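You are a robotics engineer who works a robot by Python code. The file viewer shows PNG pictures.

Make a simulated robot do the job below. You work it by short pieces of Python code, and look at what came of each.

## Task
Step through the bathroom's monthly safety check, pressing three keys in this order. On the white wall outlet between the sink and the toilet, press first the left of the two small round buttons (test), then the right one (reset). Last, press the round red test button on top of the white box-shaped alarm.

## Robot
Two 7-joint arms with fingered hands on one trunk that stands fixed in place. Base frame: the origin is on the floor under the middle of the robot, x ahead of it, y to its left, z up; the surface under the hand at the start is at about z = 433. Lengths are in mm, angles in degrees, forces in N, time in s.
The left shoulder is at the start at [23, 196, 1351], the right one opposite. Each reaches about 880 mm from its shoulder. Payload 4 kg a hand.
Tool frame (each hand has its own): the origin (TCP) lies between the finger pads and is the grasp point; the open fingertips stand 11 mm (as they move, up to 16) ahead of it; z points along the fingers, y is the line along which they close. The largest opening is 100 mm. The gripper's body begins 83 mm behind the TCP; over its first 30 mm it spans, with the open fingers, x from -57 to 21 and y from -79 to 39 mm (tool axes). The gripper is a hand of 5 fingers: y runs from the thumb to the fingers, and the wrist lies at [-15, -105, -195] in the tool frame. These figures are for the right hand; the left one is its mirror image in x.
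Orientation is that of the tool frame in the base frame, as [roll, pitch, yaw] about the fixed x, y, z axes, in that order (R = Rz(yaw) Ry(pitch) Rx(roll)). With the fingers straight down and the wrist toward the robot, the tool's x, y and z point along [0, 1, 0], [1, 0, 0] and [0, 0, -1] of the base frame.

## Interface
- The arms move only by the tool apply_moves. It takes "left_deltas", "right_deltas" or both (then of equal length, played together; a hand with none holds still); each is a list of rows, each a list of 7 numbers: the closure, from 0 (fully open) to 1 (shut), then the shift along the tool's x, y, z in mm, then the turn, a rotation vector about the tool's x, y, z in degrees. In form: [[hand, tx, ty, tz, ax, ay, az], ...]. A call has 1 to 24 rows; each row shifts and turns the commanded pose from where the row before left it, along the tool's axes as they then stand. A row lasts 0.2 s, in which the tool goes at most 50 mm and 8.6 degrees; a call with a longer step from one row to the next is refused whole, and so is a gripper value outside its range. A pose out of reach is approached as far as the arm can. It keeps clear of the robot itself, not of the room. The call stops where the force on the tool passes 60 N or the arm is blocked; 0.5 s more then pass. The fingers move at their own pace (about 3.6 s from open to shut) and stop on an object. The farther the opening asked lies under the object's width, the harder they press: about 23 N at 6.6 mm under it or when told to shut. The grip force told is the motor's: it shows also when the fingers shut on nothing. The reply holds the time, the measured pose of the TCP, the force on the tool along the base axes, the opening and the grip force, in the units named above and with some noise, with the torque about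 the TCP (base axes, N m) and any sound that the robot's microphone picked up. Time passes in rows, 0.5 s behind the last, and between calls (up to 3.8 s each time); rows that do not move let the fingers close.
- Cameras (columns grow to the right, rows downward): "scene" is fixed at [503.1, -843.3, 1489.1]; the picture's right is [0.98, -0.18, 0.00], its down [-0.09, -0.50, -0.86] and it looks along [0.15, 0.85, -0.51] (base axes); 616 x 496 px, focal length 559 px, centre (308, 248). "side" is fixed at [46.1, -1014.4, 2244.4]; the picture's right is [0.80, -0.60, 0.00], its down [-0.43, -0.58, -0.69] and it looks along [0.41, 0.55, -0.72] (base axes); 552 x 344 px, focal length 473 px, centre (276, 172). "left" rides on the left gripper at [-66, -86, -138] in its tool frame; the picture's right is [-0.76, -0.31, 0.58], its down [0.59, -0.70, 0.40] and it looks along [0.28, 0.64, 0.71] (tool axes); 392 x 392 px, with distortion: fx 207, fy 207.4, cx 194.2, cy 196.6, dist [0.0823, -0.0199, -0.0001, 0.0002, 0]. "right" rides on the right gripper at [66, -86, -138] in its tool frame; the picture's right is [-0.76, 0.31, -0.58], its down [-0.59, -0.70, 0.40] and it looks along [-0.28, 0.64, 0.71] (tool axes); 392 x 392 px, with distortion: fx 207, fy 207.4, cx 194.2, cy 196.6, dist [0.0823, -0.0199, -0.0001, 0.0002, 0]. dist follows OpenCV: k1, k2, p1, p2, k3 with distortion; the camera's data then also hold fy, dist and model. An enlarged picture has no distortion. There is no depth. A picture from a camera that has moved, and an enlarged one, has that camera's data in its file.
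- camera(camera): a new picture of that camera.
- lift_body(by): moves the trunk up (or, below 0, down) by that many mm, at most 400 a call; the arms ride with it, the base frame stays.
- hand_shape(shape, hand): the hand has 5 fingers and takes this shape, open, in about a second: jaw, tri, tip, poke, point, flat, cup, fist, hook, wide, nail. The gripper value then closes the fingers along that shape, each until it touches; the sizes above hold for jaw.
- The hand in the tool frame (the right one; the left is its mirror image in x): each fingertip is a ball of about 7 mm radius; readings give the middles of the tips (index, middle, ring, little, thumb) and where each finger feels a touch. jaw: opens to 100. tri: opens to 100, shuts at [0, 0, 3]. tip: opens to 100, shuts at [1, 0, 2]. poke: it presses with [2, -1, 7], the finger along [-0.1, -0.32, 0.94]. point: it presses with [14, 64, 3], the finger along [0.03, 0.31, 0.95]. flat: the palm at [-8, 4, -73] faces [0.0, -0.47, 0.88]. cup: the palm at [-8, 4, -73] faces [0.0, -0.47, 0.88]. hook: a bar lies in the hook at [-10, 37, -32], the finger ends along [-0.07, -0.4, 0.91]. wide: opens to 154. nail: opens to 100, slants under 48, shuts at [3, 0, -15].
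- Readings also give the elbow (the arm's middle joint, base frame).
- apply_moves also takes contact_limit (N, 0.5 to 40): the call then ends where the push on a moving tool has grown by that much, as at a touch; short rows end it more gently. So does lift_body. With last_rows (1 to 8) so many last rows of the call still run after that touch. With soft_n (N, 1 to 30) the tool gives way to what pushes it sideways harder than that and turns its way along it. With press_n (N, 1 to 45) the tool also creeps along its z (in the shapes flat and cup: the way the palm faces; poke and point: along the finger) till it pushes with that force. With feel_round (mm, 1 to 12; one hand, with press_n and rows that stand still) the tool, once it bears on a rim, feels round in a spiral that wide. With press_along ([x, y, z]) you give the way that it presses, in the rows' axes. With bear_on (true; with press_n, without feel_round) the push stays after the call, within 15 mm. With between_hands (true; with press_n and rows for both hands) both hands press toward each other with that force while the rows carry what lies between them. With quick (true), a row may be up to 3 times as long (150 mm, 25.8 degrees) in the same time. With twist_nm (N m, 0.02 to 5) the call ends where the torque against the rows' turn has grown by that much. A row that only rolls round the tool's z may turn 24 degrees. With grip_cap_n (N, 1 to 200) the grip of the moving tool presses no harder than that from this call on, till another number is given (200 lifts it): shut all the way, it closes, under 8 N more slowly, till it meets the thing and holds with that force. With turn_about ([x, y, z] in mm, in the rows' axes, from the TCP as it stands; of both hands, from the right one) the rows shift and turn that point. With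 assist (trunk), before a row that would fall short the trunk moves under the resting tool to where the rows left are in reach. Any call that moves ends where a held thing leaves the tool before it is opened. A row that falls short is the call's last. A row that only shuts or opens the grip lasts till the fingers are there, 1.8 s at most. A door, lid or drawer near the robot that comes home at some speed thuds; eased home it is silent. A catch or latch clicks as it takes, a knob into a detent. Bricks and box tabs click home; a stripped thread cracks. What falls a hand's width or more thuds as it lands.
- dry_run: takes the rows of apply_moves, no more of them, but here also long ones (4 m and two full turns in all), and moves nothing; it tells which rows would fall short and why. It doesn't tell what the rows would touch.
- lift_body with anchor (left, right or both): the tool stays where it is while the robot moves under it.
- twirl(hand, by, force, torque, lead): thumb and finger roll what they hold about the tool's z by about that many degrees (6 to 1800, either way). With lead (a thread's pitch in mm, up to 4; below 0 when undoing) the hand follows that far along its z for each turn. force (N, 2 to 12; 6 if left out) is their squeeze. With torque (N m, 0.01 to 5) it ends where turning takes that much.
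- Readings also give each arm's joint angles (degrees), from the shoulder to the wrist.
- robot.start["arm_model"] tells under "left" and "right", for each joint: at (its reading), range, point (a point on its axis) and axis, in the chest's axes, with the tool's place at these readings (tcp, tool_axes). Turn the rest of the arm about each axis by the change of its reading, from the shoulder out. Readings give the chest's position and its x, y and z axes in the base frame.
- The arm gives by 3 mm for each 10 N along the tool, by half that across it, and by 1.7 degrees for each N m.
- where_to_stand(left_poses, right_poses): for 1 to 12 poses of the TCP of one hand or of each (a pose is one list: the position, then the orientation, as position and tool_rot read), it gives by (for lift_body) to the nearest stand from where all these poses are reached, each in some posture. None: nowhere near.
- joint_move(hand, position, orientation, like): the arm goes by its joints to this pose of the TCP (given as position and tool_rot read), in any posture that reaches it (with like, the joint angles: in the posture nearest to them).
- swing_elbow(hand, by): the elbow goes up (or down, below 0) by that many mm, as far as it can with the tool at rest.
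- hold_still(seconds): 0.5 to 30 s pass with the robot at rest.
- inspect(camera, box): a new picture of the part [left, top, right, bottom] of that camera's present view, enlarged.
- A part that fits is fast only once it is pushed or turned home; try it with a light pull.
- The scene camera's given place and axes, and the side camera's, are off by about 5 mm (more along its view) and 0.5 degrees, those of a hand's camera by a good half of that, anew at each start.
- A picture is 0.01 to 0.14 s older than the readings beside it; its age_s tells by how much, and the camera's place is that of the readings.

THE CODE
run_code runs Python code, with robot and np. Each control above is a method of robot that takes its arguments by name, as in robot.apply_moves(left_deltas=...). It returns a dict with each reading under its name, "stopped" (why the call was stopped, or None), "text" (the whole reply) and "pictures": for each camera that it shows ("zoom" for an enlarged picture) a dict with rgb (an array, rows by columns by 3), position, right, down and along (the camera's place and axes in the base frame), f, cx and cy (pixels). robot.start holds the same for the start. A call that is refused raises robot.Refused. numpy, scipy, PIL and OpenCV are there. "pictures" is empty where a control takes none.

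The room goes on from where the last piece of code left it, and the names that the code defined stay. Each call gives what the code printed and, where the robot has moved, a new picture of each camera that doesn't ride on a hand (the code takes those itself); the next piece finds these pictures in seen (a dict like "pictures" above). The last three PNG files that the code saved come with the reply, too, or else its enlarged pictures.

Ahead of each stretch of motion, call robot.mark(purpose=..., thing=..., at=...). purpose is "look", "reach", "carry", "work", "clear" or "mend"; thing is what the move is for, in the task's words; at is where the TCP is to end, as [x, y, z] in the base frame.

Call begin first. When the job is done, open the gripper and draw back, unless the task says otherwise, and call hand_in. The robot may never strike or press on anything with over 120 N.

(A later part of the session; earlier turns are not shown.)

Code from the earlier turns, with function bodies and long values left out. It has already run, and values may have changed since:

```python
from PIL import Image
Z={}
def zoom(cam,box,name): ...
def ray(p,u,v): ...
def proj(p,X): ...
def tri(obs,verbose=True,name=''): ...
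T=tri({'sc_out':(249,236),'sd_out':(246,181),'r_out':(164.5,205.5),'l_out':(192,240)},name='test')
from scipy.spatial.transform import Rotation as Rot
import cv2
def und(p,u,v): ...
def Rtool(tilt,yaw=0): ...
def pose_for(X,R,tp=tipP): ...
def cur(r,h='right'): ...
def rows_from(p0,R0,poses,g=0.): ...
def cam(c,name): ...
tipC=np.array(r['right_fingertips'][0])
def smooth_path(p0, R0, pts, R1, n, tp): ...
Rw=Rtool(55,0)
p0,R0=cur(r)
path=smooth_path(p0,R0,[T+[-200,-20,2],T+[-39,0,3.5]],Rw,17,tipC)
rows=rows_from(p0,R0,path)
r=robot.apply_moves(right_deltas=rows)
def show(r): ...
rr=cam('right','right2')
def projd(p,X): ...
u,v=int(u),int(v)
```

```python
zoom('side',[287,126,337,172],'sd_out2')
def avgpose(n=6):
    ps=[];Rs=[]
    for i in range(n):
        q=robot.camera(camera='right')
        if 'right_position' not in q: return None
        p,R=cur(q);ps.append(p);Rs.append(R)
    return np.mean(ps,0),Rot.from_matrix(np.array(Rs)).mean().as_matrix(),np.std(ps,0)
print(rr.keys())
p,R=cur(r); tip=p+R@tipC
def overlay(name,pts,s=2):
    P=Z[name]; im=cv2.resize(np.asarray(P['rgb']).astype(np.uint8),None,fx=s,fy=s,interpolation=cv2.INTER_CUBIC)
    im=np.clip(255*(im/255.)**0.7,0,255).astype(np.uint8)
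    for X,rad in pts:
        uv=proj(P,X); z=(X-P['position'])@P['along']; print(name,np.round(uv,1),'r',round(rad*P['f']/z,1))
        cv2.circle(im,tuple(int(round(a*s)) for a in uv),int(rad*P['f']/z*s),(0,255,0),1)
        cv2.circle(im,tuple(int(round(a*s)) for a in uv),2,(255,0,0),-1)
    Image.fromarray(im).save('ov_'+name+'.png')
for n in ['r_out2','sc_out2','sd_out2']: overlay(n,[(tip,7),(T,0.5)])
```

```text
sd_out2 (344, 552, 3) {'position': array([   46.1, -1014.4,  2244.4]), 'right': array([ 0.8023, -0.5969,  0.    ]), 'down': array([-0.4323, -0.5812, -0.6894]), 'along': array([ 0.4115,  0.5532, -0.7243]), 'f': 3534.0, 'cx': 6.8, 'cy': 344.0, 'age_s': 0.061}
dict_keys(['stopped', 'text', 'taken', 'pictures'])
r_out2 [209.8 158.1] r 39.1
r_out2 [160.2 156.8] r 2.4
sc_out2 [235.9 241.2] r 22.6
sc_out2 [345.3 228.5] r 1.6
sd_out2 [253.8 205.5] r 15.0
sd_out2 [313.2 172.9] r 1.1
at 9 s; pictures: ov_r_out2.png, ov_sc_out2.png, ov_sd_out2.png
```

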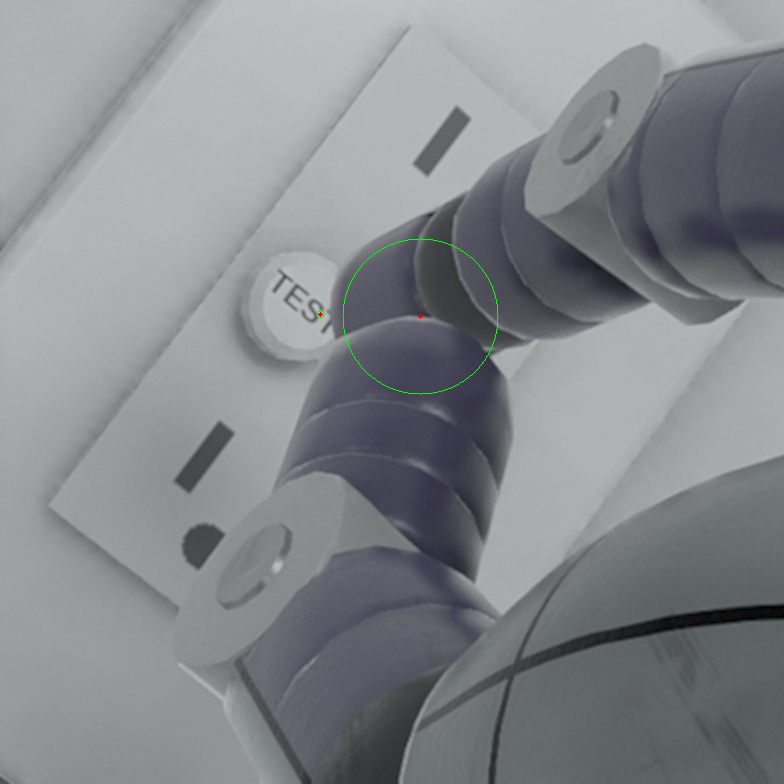

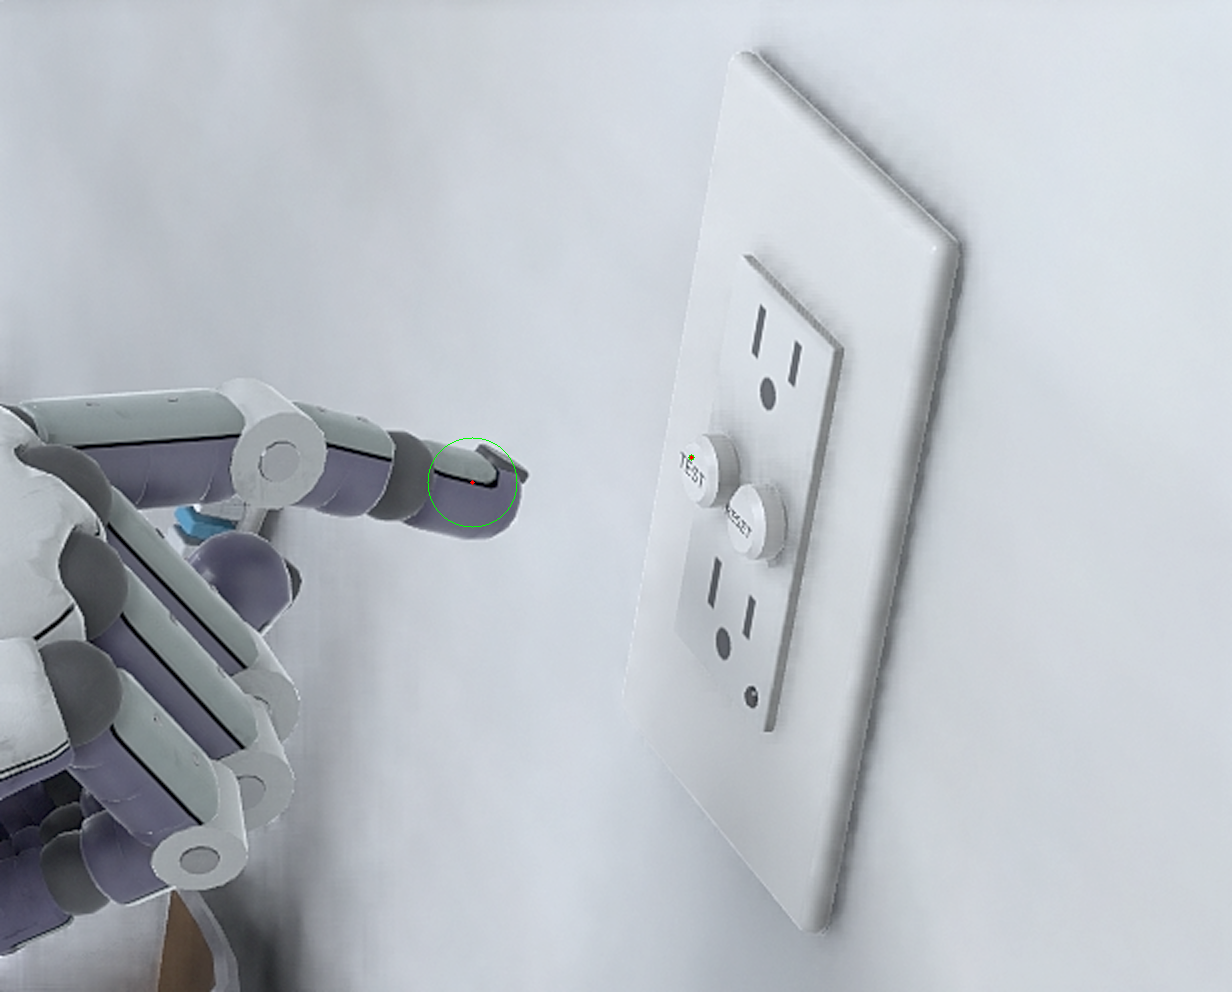

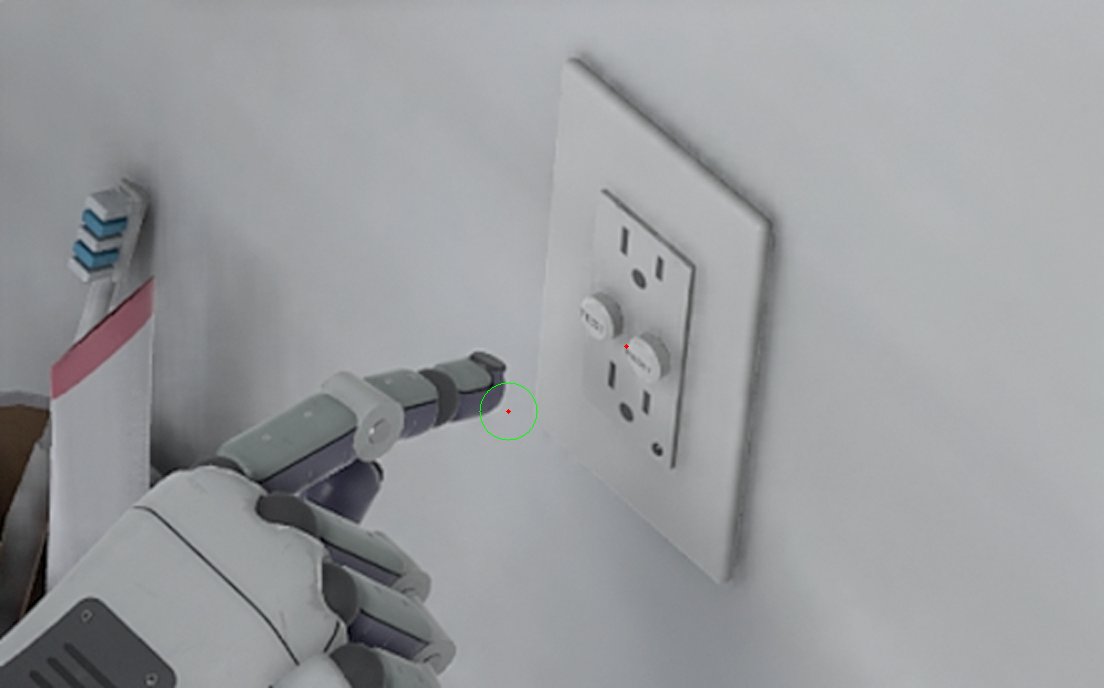

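```python
def shift_rows(R,steps):
    return [[0.]+[float(a) for a in R.T@np.array(s,float)]+[0.,0.,0.] for s in steps]
steps=[[5,-.08,.3]]*4+[[3,0,0],[2,0,0],[1.5,0,0]]+[[1,0,0]]*11
robot.mark(purpose='work',thing='left (test) button of the wall outlet',at=[float(x) for x in p+[32,-.3,1.2]])
r=robot.apply_moves(right_deltas=shift_rows(R,steps),contact_limit=6)
tp=show(r)
zoom('scene',[440,185,510,250],'sc_out3')
zoom('right',[165,148,235,218],'r_out3')
zoom('side',[287,126,337,172],'sd_out3');
```

```text
clock: 13.2
right_position: [846.8, -145.7, 1041.7]
right_tool_rot: [124.9, 0.1, 90.0]
right_ft_force: [-3.0, 0.2, 0.7]
right_wrist_torque: [0.01, -0.15, 0.01]
right_gripper_width: 92.6
right_gripper_force: 0.1
right_shape: point
right_fingertips: [[14.2, 62.9, -3.6], [-10.1, -19.0, -44.7], [-23.2, -22.7, -49.5], [-33.2, -20.0, -55.4], [17.6, 30.0, -25.5]]
right_touch: [[14.7, 66.6, 1.2], -, -, -, -]
right_joint angles: [63.3, 15.4, -37.9, 61.7, -20.3, -27.8, 57.5]
right_elbow: [348.1, -270.4, 992.9]
right joints allow a turn about the tool's z of: [90.0, -90.0]
trunk travel left (down, up): [-348.0, 398.0]
chest position: [16.2, -0.5, 1154.3]
chest axes: [[0.9969, 0.0002, -0.0787], [-0.0001, 1.0, 0.001], [0.0787, -0.001, 0.9969]]
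heard: click
stopped in row 18 (right hand): the force on the tool changed by as much as was asked; the commanded pose now lies on the row's line, as far along as the tool got
TIP [ 879.8 -131.4 1095.3]
sc_out3 (496, 616, 3) {'position': array([ 503.1, -843.3, 1489.1]), 'right': array([ 0.9838, -0.1791,  0.    ]), 'down': array([-0.0911, -0.5001, -0.8612]), 'along': array([ 0.1543,  0.8472, -0.5083]), 'f': 4268.2, 'cx': -966.3, 'cy': 480.7, 'age_s': 0.057}
r_out3 (392, 392, 3) {'position': array([ 683. ,  -80.1, 1049.2]), 'right': array([-0.2966, -0.7567,  0.5825]), 'down': array([-0.0745, -0.5898, -0.8042]), 'along': array([ 0.9521, -0.282 ,  0.1186]), 'f': 1162.1, 'cx': 163.5, 'cy': 271.4, 'age_s': 0.055}
sd_out3 (344, 552, 3) {'position': array([   46.1, -1014.4,  2244.4]), 'right': array([ 0.8023, -0.5969,  0.    ]), 'down': array([-0.4323, -0.5812, -0.6894]), 'along': array([ 0.4115,  0.5532, -0.7243]), 'f': 3534.0, 'cx': 6.8, 'cy': 344.0, 'age_s': 0.049}
at 13 s; pictures: scene, side, sc_out3.png, r_out3.png, sd_out3.png
```

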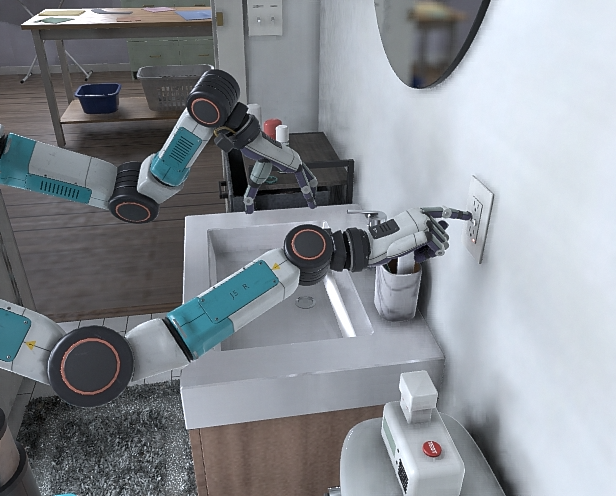

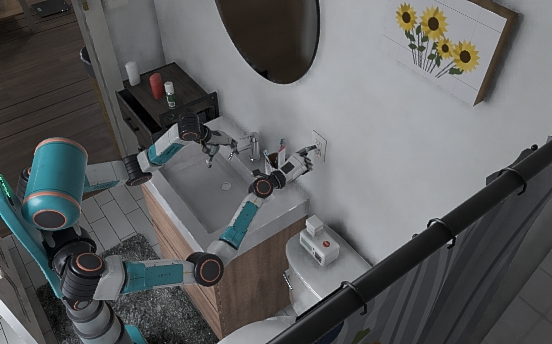

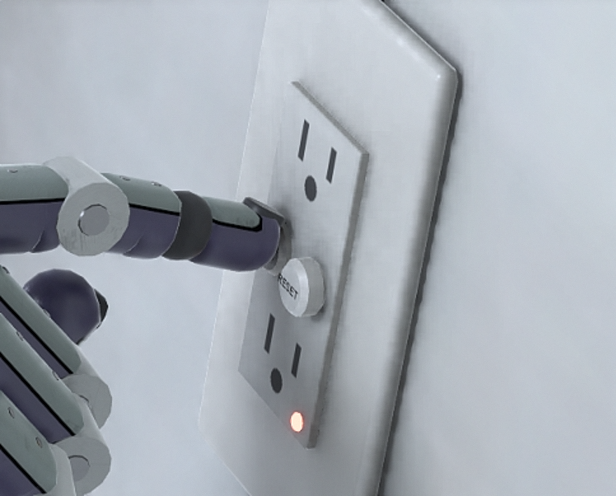

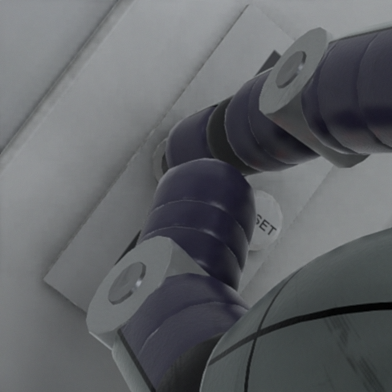

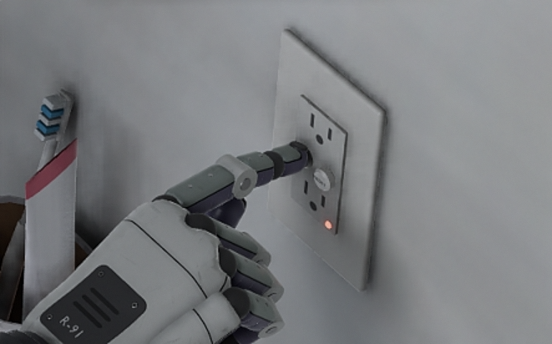

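```python
p,R=cur(r)
steps=[[-4,0,0],[-6,0,-.3],[-5,-3,-.4],[-2,-6,-.4],[0,-6,-.3],[2,-3,0]]
robot.mark(purpose='reach',thing='right (reset) button of the wall outlet',at=[float(x) for x in p+np.sum(steps,0)])
r=robot.apply_moves(right_deltas=shift_rows(R,steps))
tp=show(r)
zoom('scene',[440,185,510,250],'sc_out4')
zoom('right',[165,148,235,218],'r_out4')
zoom('side',[287,126,337,172],'sd_out4');
```

```text
clock: 14.7
right_position: [832.5, -164.3, 1038.7]
right_tool_rot: [125.2, 0.2, 89.9]
right_ft_force: [0.1, -0.5, 0.7]
right_wrist_torque: [0.02, -0.02, 0.02]
right_gripper_width: 92.6
right_gripper_force: 0.0
right_shape: point
right_fingertips: [[13.9, 61.8, -4.4], [-10.1, -19.0, -44.7], [-23.2, -22.7, -49.5], [-33.2, -20.0, -55.4], [17.6, 30.0, -25.5]]
right_joint angles: [61.0, 19.1, -37.9, 67.3, -17.1, -29.5, 55.8]
right_elbow: [332.2, -292.6, 985.7]
right joints allow a turn about the tool's z of: [110.0, -110.0]
trunk travel left (down, up): [-348.0, 398.0]
chest position: [17.7, -0.8, 1153.6]
chest axes: [[0.9969, 0.0002, -0.0793], [-0.0001, 1.0, 0.0011], [0.0793, -0.0011, 0.9969]]
TIP [ 864.6 -150.3 1091.7]
sc_out4 (496, 616, 3) {'position': array([ 503.1, -843.3, 1489.1]), 'right': array([ 0.9838, -0.1791,  0.    ]), 'down': array([-0.0911, -0.5001, -0.8612]), 'along': array([ 0.1543,  0.8472, -0.5083]), 'f': 4268.2, 'cx': -966.3, 'cy': 480.7, 'age_s': 0.074}
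r_out4 (392, 392, 3) {'position': array([ 669.2,  -98.6, 1046.6]), 'right': array([-0.2957, -0.7554,  0.5847]), 'down': array([-0.0805, -0.5901, -0.8032]), 'along': array([ 0.9519, -0.2847,  0.1137]), 'f': 1162.1, 'cx': 163.5, 'cy': 271.4, 'age_s': 0.039}
sd_out4 (344, 552, 3) {'position': array([   46.1, -1014.4,  2244.4]), 'right': array([ 0.8023, -0.5969,  0.    ]), 'down': array([-0.4323, -0.5812, -0.6894]), 'along': array([ 0.4115,  0.5532, -0.7243]), 'f': 3534.0, 'cx': 6.8, 'cy': 344.0, 'age_s': 0.066}
at 15 s; pictures: scene, side, sc_out4.png, r_out4.png, sd_out4.png
```

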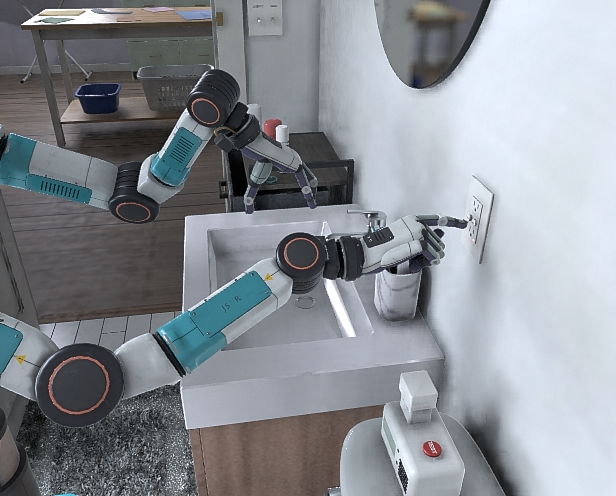

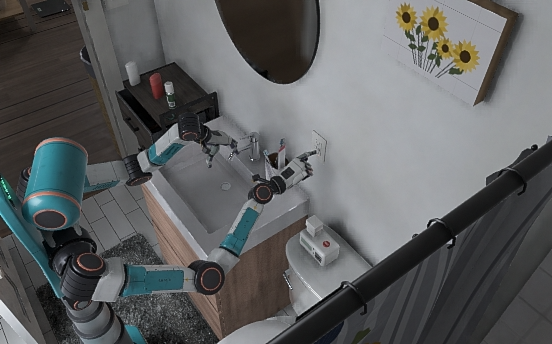

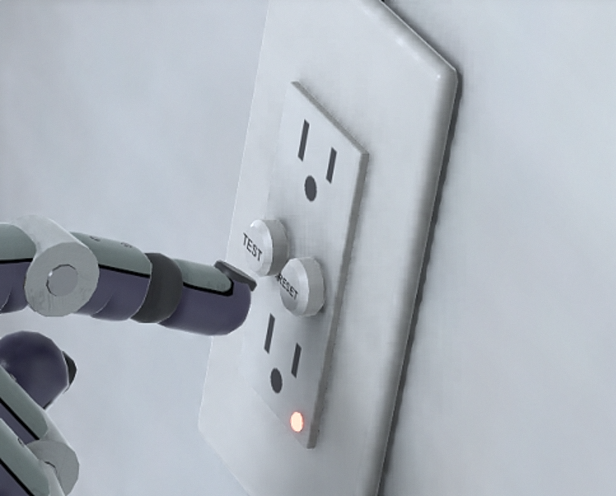

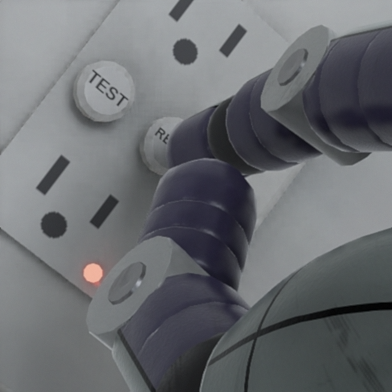

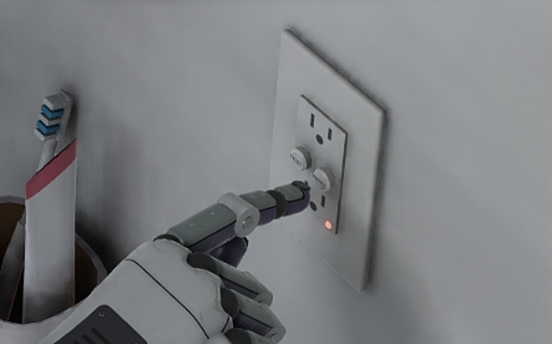

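```python
p,R=cur(r)
steps=[[3,.3,.3],[3,.3,.3],[2,.1,0],[1.5,0,0]]+[[1,0,0]]*11
robot.mark(purpose='work',thing='right (reset) button of the wall outlet',at=[float(x) for x in p+[15,.7,.6]])
r=robot.apply_moves(right_deltas=shift_rows(R,steps),contact_limit=6)
tp=show(r)
zoom('scene',[440,185,510,250],'sc_out5')
zoom('right',[165,148,235,218],'r_out5');
```

```text
clock: 17.4
right_position: [846.1, -163.2, 1040.0]
right_tool_rot: [125.0, 0.1, 90.1]
right_ft_force: [-2.1, 0.3, -0.6]
right_wrist_torque: [-0.01, -0.06, 0.01]
right_gripper_width: 0.2
right_gripper_force: 0.0
right_shape: point
right_fingertips: [[13.4, 63.2, -3.8], [-10.1, -19.0, -44.7], [-23.2, -22.7, -49.5], [-33.2, -20.0, -55.4], [17.6, 30.0, -25.5]]
right_touch: [[13.3, 66.6, 1.2], -, -, -, -]
right_joint angles: [62.7, 17.3, -37.3, 62.7, -18.2, -27.1, 56.1]
right_elbow: [342.4, -280.7, 992.5]
right joints allow a turn about the tool's z of: [100.0, -90.0]
trunk travel left (down, up): [-348.0, 398.0]
chest position: [17.3, -0.8, 1153.6]
chest axes: [[0.9969, 0.0003, -0.0789], [-0.0002, 1.0, 0.0011], [0.0789, -0.0011, 0.9969]]
heard: click
stopped in row 11 (right hand): the force on the tool changed by as much as was asked; the commanded pose now lies on the row's line, as far along as the tool got
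TIP [ 879.2 -149.6 1093.9]
sc_out5 (496, 616, 3) {'position': array([ 503.1, -843.3, 1489.1]), 'right': array([ 0.9838, -0.1791,  0.    ]), 'down': array([-0.0911, -0.5001, -0.8612]), 'along': array([ 0.1543,  0.8472, -0.5083]), 'f': 4268.2, 'cx': -966.3, 'cy': 480.7, 'age_s': 0.078}
r_out5 (392, 392, 3) {'position': array([ 682.1,  -97.2, 1048.8]), 'right': array([-0.297 , -0.756 ,  0.5834]), 'down': array([-0.0762, -0.5902, -0.8037]), 'along': array([ 0.9519, -0.283 ,  0.1177]), 'f': 1162.1, 'cx': 163.5, 'cy': 271.4, 'age_s': 0.043}
at 17 s; pictures: scene, side, sc_out5.png, r_out5.png
```

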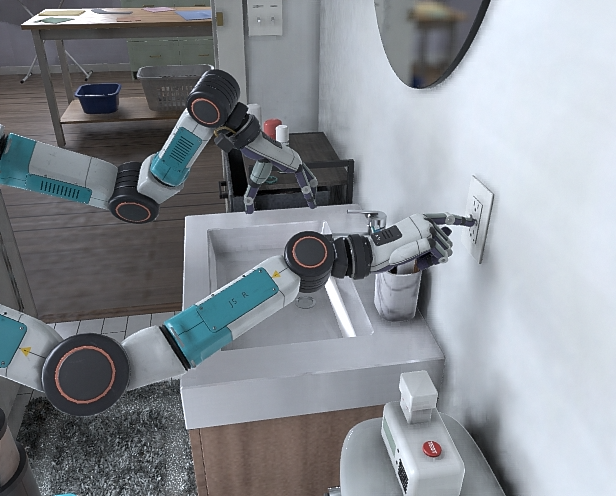

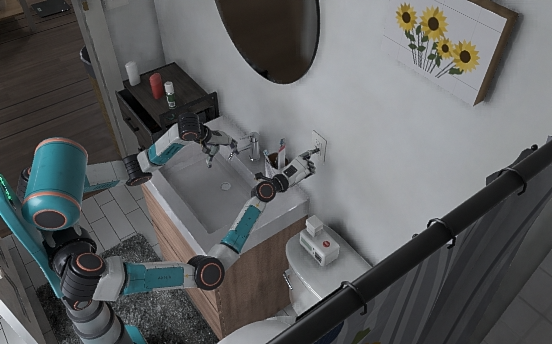

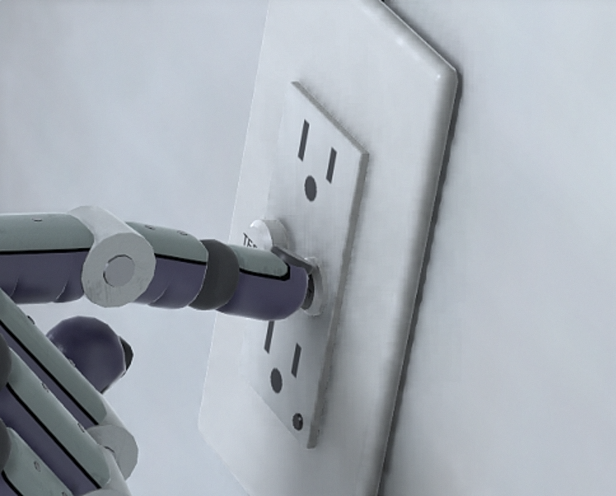

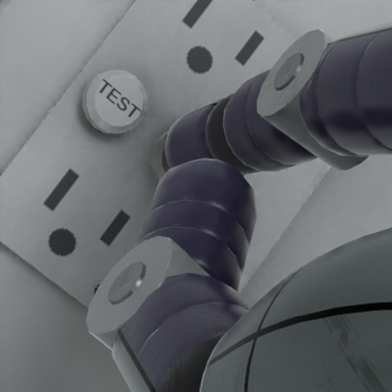

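```python
A1=tri({'sc_al':(316,317),'sd_al':(308,189),'r_al':(277,221),'r_al1':(298,225)},name='alarm raw')
# correct the fixed cameras by the offsets that the fingertip and the buttons showed
osc=np.array([2.4,6.1])/2774.3*2134.1; osd=np.array([-16,-13.5])/3534*2322.3
A2=tri({'sc_al':tuple(np.array([316,317])-osc),'sd_al':tuple(np.array([308,189])-osd),'r_al':(277,221),'r_al1':(298,225)},name='alarm corrected')
Ra=Rtool(-10,0)
p0,R0=cur(r)
def path_to_alarm(end,n=20):
    from math import comb
    P=[p0+R0@tipC,p0+R0@tipC+[-110,0,0],end+[0,-4,170],end]
    rv=Rot.from_matrix(R0.T@Ra).as_rotvec(); out=[]
    for i in range(1,n+1):
        t=i/n; s=t*t*(3-2*t)
        X=sum(comb(3,j)*s**j*(1-s)**(3-j)*P[j] for j in range(4))
        tt=np.clip((t-.08)/.84,0,1); sr=tt*tt*(3-2*tt)
        R=R0@Rot.from_rotvec(rv*sr).as_matrix()
        out.append((X-R@tipC,R))
    return out
path=path_to_alarm(A2+[0,0,32])
rows=rows_from(p0,R0,path)
print(np.round([np.linalg.norm(x[1:4]) for x in rows],1),np.round([np.linalg.norm(x[4:]) for x in rows],1))
G=np.array([[x,y,z] for x in np.linspace(-58,27,6) for y in np.linspace(-53,69,8) for z in np.linspace(-127,4,8)])
lo,hi=np.array([745,-308,850]),np.array([793,-256,916])
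for p,R in path:
    W=p+G@R.T; d=np.linalg.norm(np.maximum(0,np.maximum(lo-W,W-hi)),axis=1).min()
    print(np.round(p+R@tipC),'box clearance',round(d),'cam',np.round(p+R@[66,-86,-138]))
print(robot.dry_run(right_deltas=rows)['text'])
print(robot.dry_run(right_deltas=rows_from(p0,R0,path+[(A2+[0,0,d]-Ra@tipC,Ra) for d in (10,0,-15)]))['text'])
```

```text
alarm raw [ 770.7 -352.   858.8] {'sc_al': [-3.5, -3.1, -3.8], 'sd_al': [-3.5, 8.0, 2.1], 'r_al': [1.3, 0.3, 0.9], 'r_al1': [-0.1, -0.2, -0.1]}
alarm corrected [ 771.2 -352.2  858.3] {'sc_al': [-4.1, -1.3, -2.7], 'sd_al': [-1.2, -0.5, -0.8], 'r_al': [1.2, 0.4, 0.8], 'r_al1': [-0.1, -0.1, -0.1]}
[ 2.4  6.7 11.1 14.6 17.5 19.8 21.9 23.7 25.  25.7 25.6 24.8 23.5 22.
 20.5 19.  17.1 14.3 10.2  3.7] [0.  0.1 1.2 2.3 3.3 4.1 4.8 5.3 5.6 5.8 5.8 5.6 5.3 4.8 4.1 3.3 2.3 1.2
 0.1 0. ]
[ 876. -149. 1093.] box clearance 89 cam [ 681.  -98. 1049.]
[ 870. -149. 1093.] box clearance 87 cam [ 675.  -98. 1049.]
[ 860. -151. 1093.] box clearance 86 cam [ 664. -100. 1053.]
[ 848. -155. 1092.] box clearance 86 cam [ 650. -104. 1060.]
[ 835. -162. 1090.] box clearance 86 cam [ 636. -111. 1070.]
[ 822. -174. 1087.] box clearance 87 cam [ 622. -122. 1081.]
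[ 810. -189. 1083.] box clearance 90 cam [ 610. -137. 1093.]
[ 799. -208. 1076.] box clearance 97 cam [ 601. -156. 1105.]
[ 791. -229. 1067.] box clearance 104 cam [ 596. -178. 1115.]
[ 784. -252. 1055.] box clearance 107 cam [ 595. -200. 1123.]
[ 779. -275. 1041.] box clearance 102 cam [ 598. -223. 1127.]
[ 775. -296. 1023.] box clearance 92 cam [ 604. -244. 1127.]
[ 773. -315. 1004.] box clearance 77 cam [ 612. -263. 1122.]
[ 772. -329.  982.] box clearance 59 cam [ 621. -278. 1114.]
[ 771. -340.  960.] box clearance 41 cam [ 631. -288. 1103.]
[ 771. -347.  939.] box clearance 30 cam [ 639. -295. 1089.]
[ 771. -351.  920.] box clearance 30 cam [ 645. -299. 1075.]
[ 771. -352.  904.] box clearance 31 cam [ 648. -300. 1062.]
[ 771. -352.  894.] box clearance 31 cam [ 649. -300. 1052.]
[ 771. -352.  890.] box clearance 31 cam [ 649. -300. 1048.]
every row is in reach
right fingertips at the last pose, as now bent (base frame): [[771.0, -352.0, 891.0], [698.0, -376.0, 946.0], [696.0, -389.0, 950.0], [699.0, -400.0, 956.0], [743.0, -348.0, 917.0]]
every row is in reach
right fingertips at the last pose, as now bent (base frame): [[771.0, -352.0, 844.0], [698.0, -376.0, 899.0], [695.0, -389.0, 903.0], [698.0, -400.0, 909.0], [742.0, -348.0, 870.0]]
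at 17 s; pictures: scene, side
```

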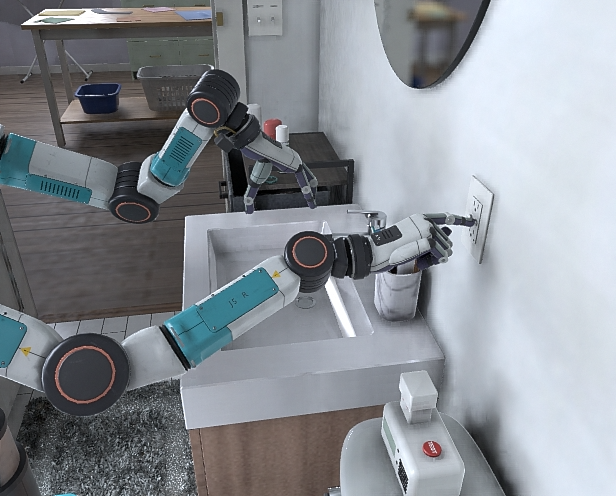

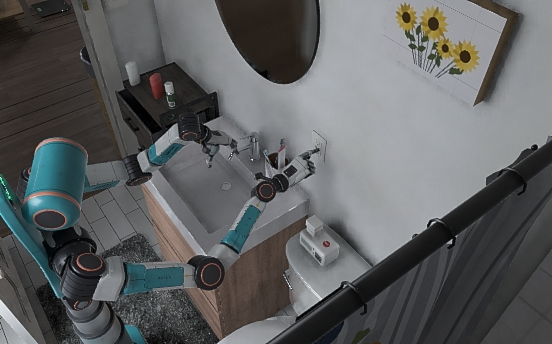

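```python
robot.mark(purpose='reach',thing='red test button on top of the alarm',at=[float(x) for x in path[-1][0]])
r=robot.apply_moves(right_deltas=rows)
tp=show(r)
zoom('scene',[365,365,495,495],'sc_al2')
zoom('right',[150,135,240,225],'r_al2')
zoom('side',[285,205,355,275],'sd_al2')
for n in ['r_al2','sc_al2','sd_al2']: overlay(n,[(tp,7),(A2,0.5)])
```

```text
clock: 22.3
right_position: [707.1, -365.8, 898.9]
right_tool_rot: [-169.7, -0.2, 89.7]
right_ft_force: [-0.1, 0.1, -0.5]
right_wrist_torque: [0.02, -0.05, 0.03]
right_gripper_width: 93.1
right_gripper_force: 0.1
right_shape: point
right_fingertips: [[14.4, 61.5, -3.6], [-10.1, -19.0, -44.7], [-23.2, -22.7, -49.5], [-33.2, -20.0, -55.4], [17.6, 30.0, -25.5]]
right_joint angles: [74.0, 33.7, -44.5, 46.7, 52.7, -73.9, 3.0]
right_elbow: [330.4, -367.8, 1063.6]
right joints allow a turn about the tool's z of: [70.0, -30.0]
trunk travel left (down, up): [-348.0, 398.0]
chest position: [17.0, -2.8, 1154.7]
chest axes: [[0.9969, 0.0003, -0.0792], [-0.0001, 1.0, 0.0025], [0.0792, -0.0025, 0.9969]]
TIP [ 768.3 -351.7  891.5]
sc_al2 (496, 616, 3) {'position': array([ 503.1, -843.3, 1489.1]), 'right': array([ 0.9838, -0.1791,  0.    ]), 'down': array([-0.0911, -0.5001, -0.8612]), 'along': array([ 0.1543,  0.8472, -0.5083]), 'f': 2134.1, 'cx': -157.5, 'cy': -446.4, 'age_s': 0.074}
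r_al2 (392, 392, 3) {'position': array([ 646.8, -300.1, 1050.1]), 'right': array([ 0.4001, -0.761 ,  0.5107]), 'down': array([-0.7661, -0.5836, -0.2694]), 'along': array([ 0.5031, -0.2834, -0.8165]), 'f': 905.4, 'cx': 192.4, 'cy': 267.5, 'age_s': 0.039}
sd_al2 (344, 552, 3) {'position': array([   46.1, -1014.4,  2244.4]), 'right': array([ 0.8023, -0.5969,  0.    ]), 'down': array([-0.4323, -0.5812, -0.6894]), 'along': array([ 0.4115,  0.5532, -0.7243]), 'f': 2322.3, 'cx': 59.8, 'cy': -162.2, 'age_s': 0.066}
r_al2 [222.8 178.1] r 30.9
r_al2 [159.4 216.3] r 1.9
sc_al2 [327.2 239.5] r 19.6
sc_al2 [324.6 302.9] r 1.4
sd_al2 [319.6 170.3] r 9.9
sd_al2 [319.3 195.8] r 0.7
at 22 s; pictures: scene, side, ov_r_al2.png, ov_sc_al2.png, ov_sd_al2.png
```

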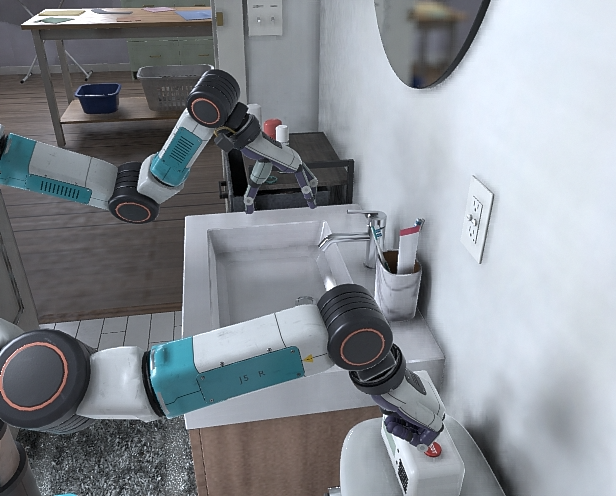

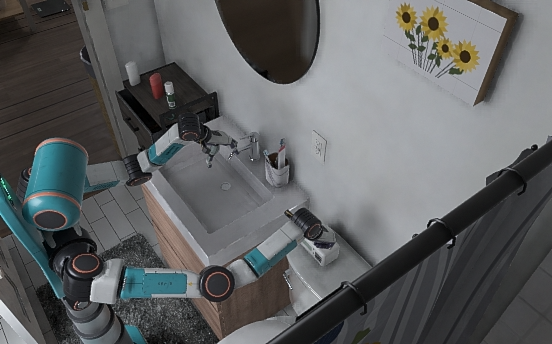

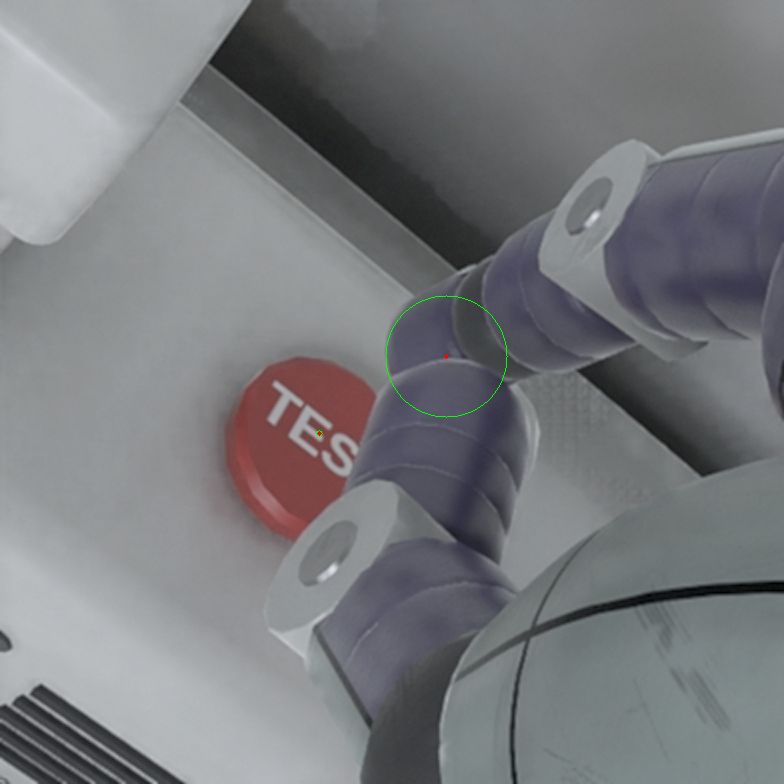

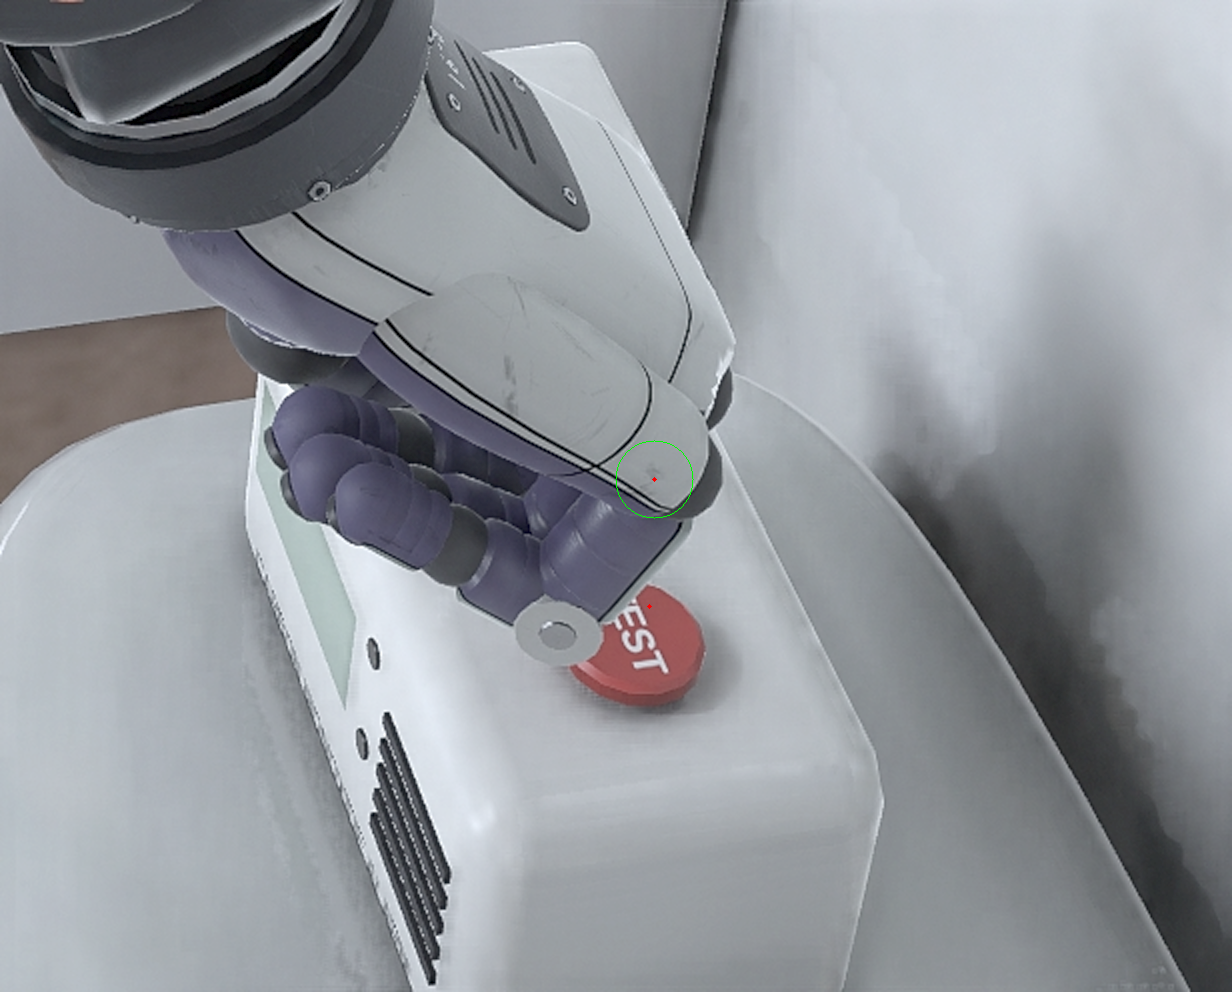

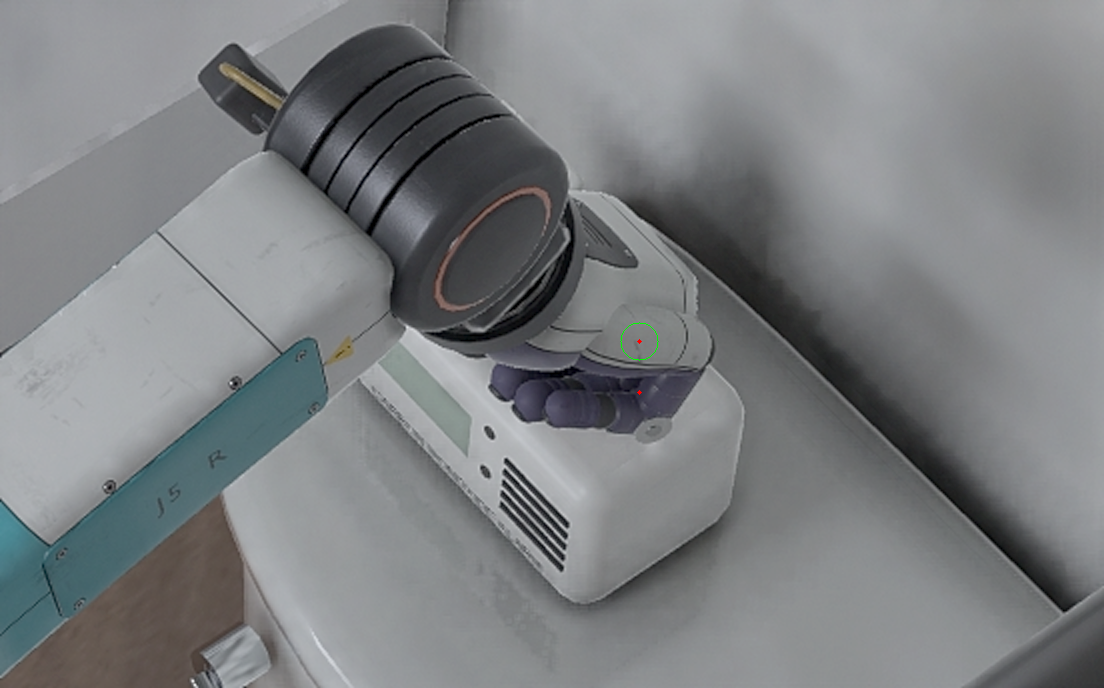

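```python
p,R=cur(r)
steps=[[.5,-.1,-5]]*4+[[0,0,-3],[0,0,-2],[0,0,-1.5]]+[[0,0,-1]]*16
robot.mark(purpose='work',thing='red test button on top of the alarm',at=[float(x) for x in p+[2,-.4,-32]])
r=robot.apply_moves(right_deltas=shift_rows(R,steps),contact_limit=6)
tp=show(r)
zoom('scene',[365,365,495,495],'sc_al3')
zoom('right',[110,125,240,255],'r_al3')
zoom('side',[285,205,355,275],'sd_al3');
```

```text
clock: 26.0
right_position: [711.7, -366.9, 867.2]
right_tool_rot: [-170.6, -0.1, 89.9]
right_ft_force: [-1.7, -0.5, 2.4]
right_wrist_torque: [0.05, -0.1, 0.03]
right_gripper_width: 93.1
right_gripper_force: 0.1
right_shape: point
right_fingertips: [[14.4, 61.5, -3.6], [-10.1, -19.0, -44.7], [-23.2, -22.7, -49.5], [-33.2, -20.0, -55.4], [17.6, 30.0, -25.5]]
right_touch: [[13.4, 63.8, 0.9], -, -, -, -]
right_joint angles: [71.9, 32.3, -44.1, 43.7, 52.2, -69.6, 1.4]
right_elbow: [332.0, -361.4, 1048.1]
right joints allow a turn about the tool's z of: [70.0, -20.0]
trunk travel left (down, up): [-348.0, 398.0]
chest position: [16.2, -3.4, 1154.8]
chest axes: [[0.9969, 0.0003, -0.0787], [-0.0002, 1.0, 0.0022], [0.0787, -0.0022, 0.9969]]
heard: click
stopped in row 16 (right hand): the force on the tool changed by as much as was asked; the commanded pose now lies on the row's line, as far along as the tool got
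TIP [ 773.  -352.6  860.7]
sc_al3 (496, 616, 3) {'position': array([ 503.1, -843.3, 1489.1]), 'right': array([ 0.9838, -0.1791,  0.    ]), 'down': array([-0.0911, -0.5001, -0.8612]), 'along': array([ 0.1543,  0.8472, -0.5083]), 'f': 2134.1, 'cx': -157.5, 'cy': -446.4, 'age_s': 0.04}
r_al3 (392, 392, 3) {'position': array([ 647.5, -300.7, 1018.6]), 'right': array([ 0.3958, -0.7605,  0.5147]), 'down': array([-0.761 , -0.5854, -0.2796]), 'along': array([ 0.514 , -0.281 , -0.8104]), 'f': 630.3, 'cx': 253.0, 'cy': 215.4, 'age_s': 0.038}
sd_al3 (344, 552, 3) {'position': array([   46.1, -1014.4,  2244.4]), 'right': array([ 0.8023, -0.5969,  0.    ]), 'down': array([-0.4323, -0.5812, -0.6894]), 'along': array([ 0.4115,  0.5532, -0.7243]), 'f': 2322.3, 'cx': 59.8, 'cy': -162.2, 'age_s': 0.032}
at 26 s; pictures: scene, side, sc_al3.png, r_al3.png, sd_al3.png
```

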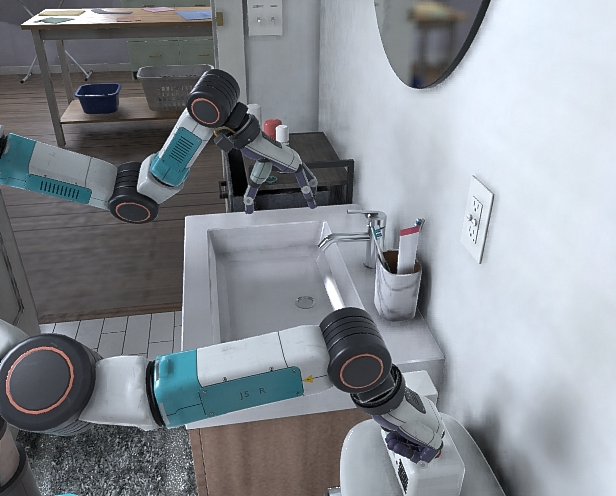

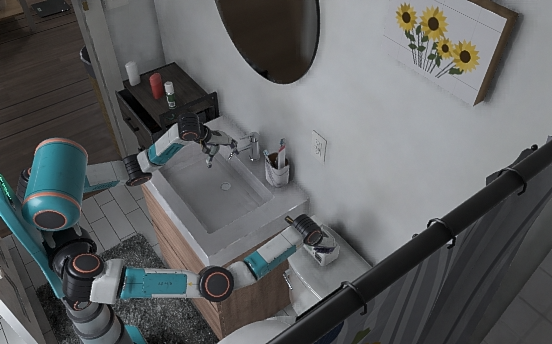

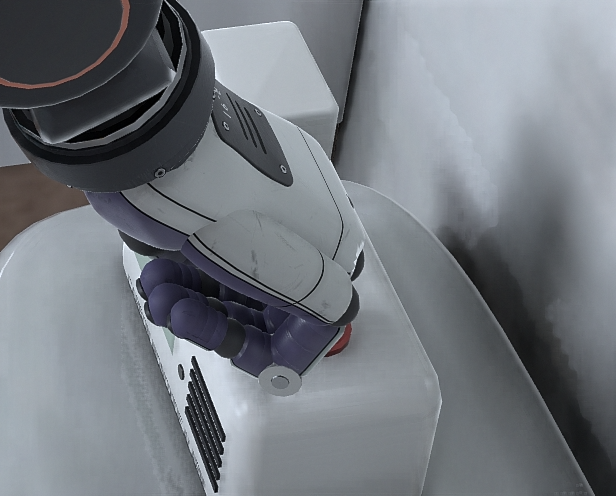

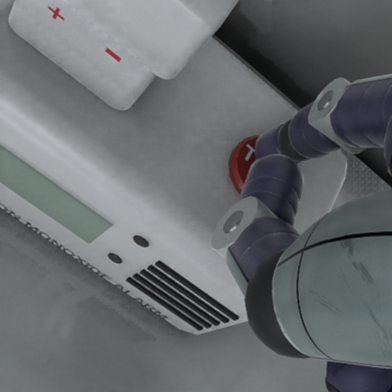

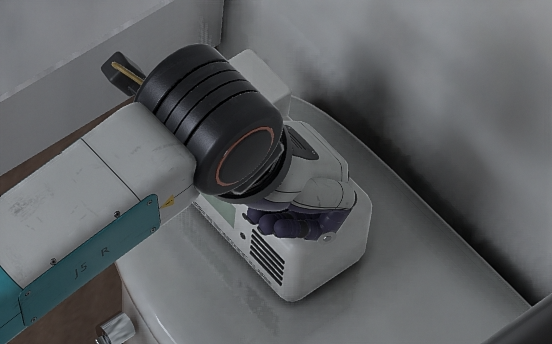

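```python
p0,R0=cur(r)
t0=p0+R0@tipC
path=smooth_path(p0,R0,[t0+[0,0,130],t0+[-150,-10,190]],R0,12,tipC)
rows=rows_from(p0,R0,path)
d=robot.dry_run(right_deltas=rows)['text'];print(d)
assert d.startswith('every row')
robot.mark(purpose='clear',thing='red test button on top of the alarm',at=[float(x) for x in path[-1][0]])
r=robot.apply_moves(right_deltas=rows)
tp=show(r)
zoom('scene',[365,365,495,495],'sc_al4')
zoom('scene',[430,170,530,270],'sc_out6')
zoom('side',[285,205,355,275],'sd_al4');
```

```text
every row is in reach
right fingertips at the last pose, as now bent (base frame): [[625.0, -362.0, 1053.0], [553.0, -386.0, 1107.0], [551.0, -399.0, 1112.0], [554.0, -410.0, 1118.0], [598.0, -358.0, 1079.0]]
clock: 28.7
right_position: [565.4, -377.0, 1057.4]
right_tool_rot: [-169.9, 0.2, 89.8]
right_ft_force: [0.3, 0.3, -0.7]
right_wrist_torque: [-0.02, 0.02, -0.01]
right_gripper_width: 93.1
right_gripper_force: 0.0
right_shape: point
right_fingertips: [[14.4, 61.5, -3.6], [-10.1, -19.0, -44.7], [-23.2, -22.7, -49.5], [-33.2, -20.0, -55.4], [17.6, 30.0, -25.5]]
right_joint angles: [72.4, 55.0, -35.7, 89.7, 63.5, -99.9, 19.6]
right_elbow: [252.1, -467.9, 1089.2]
right joints allow a turn about the tool's z of: [130.0, -90.0]
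trunk travel left (down, up): [-348.0, 398.0]
chest position: [18.1, -3.7, 1153.9]
chest axes: [[0.9968, 0.0004, -0.0793], [-0.0002, 1.0, 0.0032], [0.0793, -0.0032, 0.9968]]
TIP [ 626.6 -362.8 1050.1]
sc_al4 (496, 616, 3) {'position': array([ 503.1, -843.3, 1489.1]), 'right': array([ 0.9838, -0.1791,  0.    ]), 'down': array([-0.0911, -0.5001, -0.8612]), 'along': array([ 0.1543,  0.8472, -0.5083]), 'f': 2134.1, 'cx': -157.5, 'cy': -446.4, 'age_s': 0.06}
sc_out6 (496, 616, 3) {'position': array([ 503.1, -843.3, 1489.1]), 'right': array([ 0.9838, -0.1791,  0.    ]), 'down': array([-0.0911, -0.5001, -0.8612]), 'along': array([ 0.1543,  0.8472, -0.5083]), 'f': 2774.3, 'cx': -545.1, 'cy': 386.9, 'age_s': 0.06}
sd_al4 (344, 552, 3) {'position': array([   46.1, -1014.4,  2244.4]), 'right': array([ 0.8023, -0.5969,  0.    ]), 'down': array([-0.4323, -0.5812, -0.6894]), 'along': array([ 0.4115,  0.5532, -0.7243]), 'f': 2322.3, 'cx': 59.8, 'cy': -162.2, 'age_s': 0.053}
at 29 s; pictures: scene, side, sc_al4.png, sc_out6.png, sd_al4.png
```

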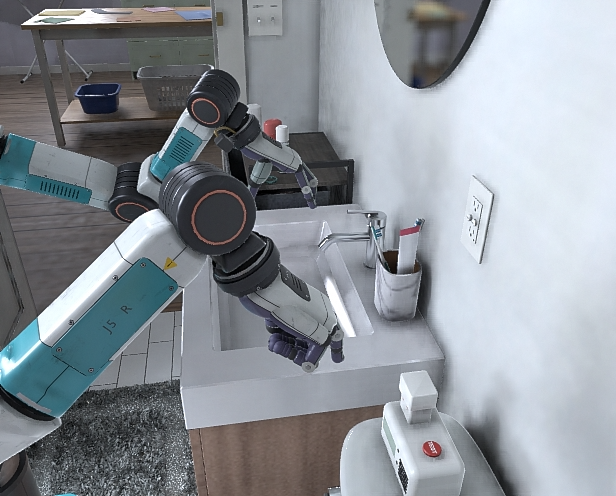

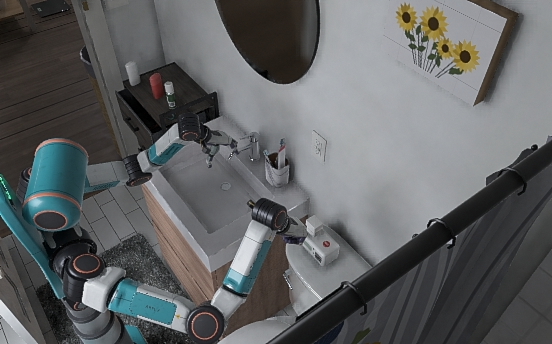

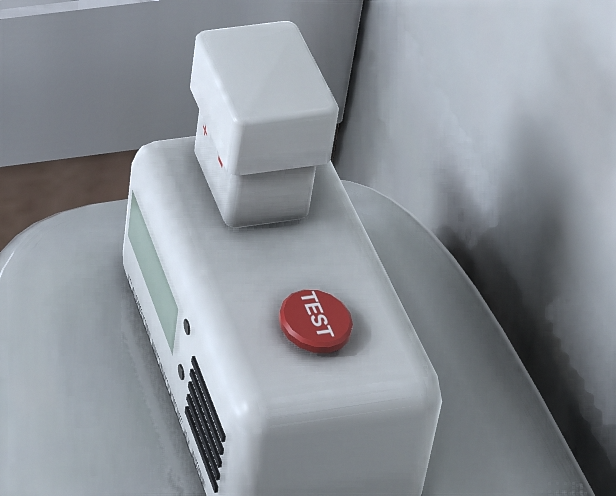

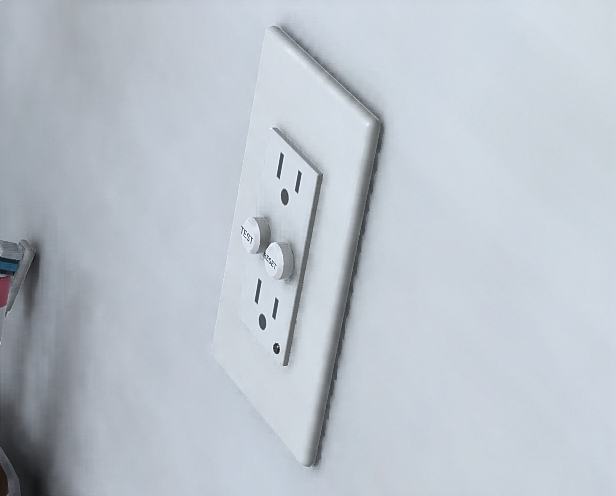

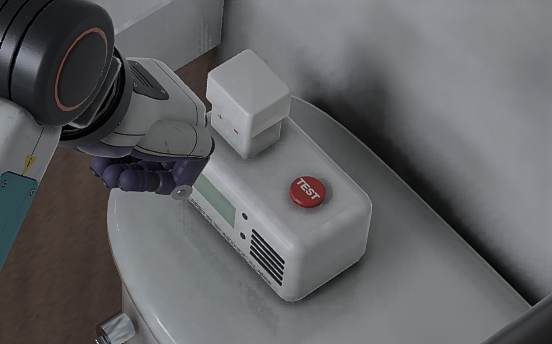

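Request:
hand_in()

```text
Handed in.
```

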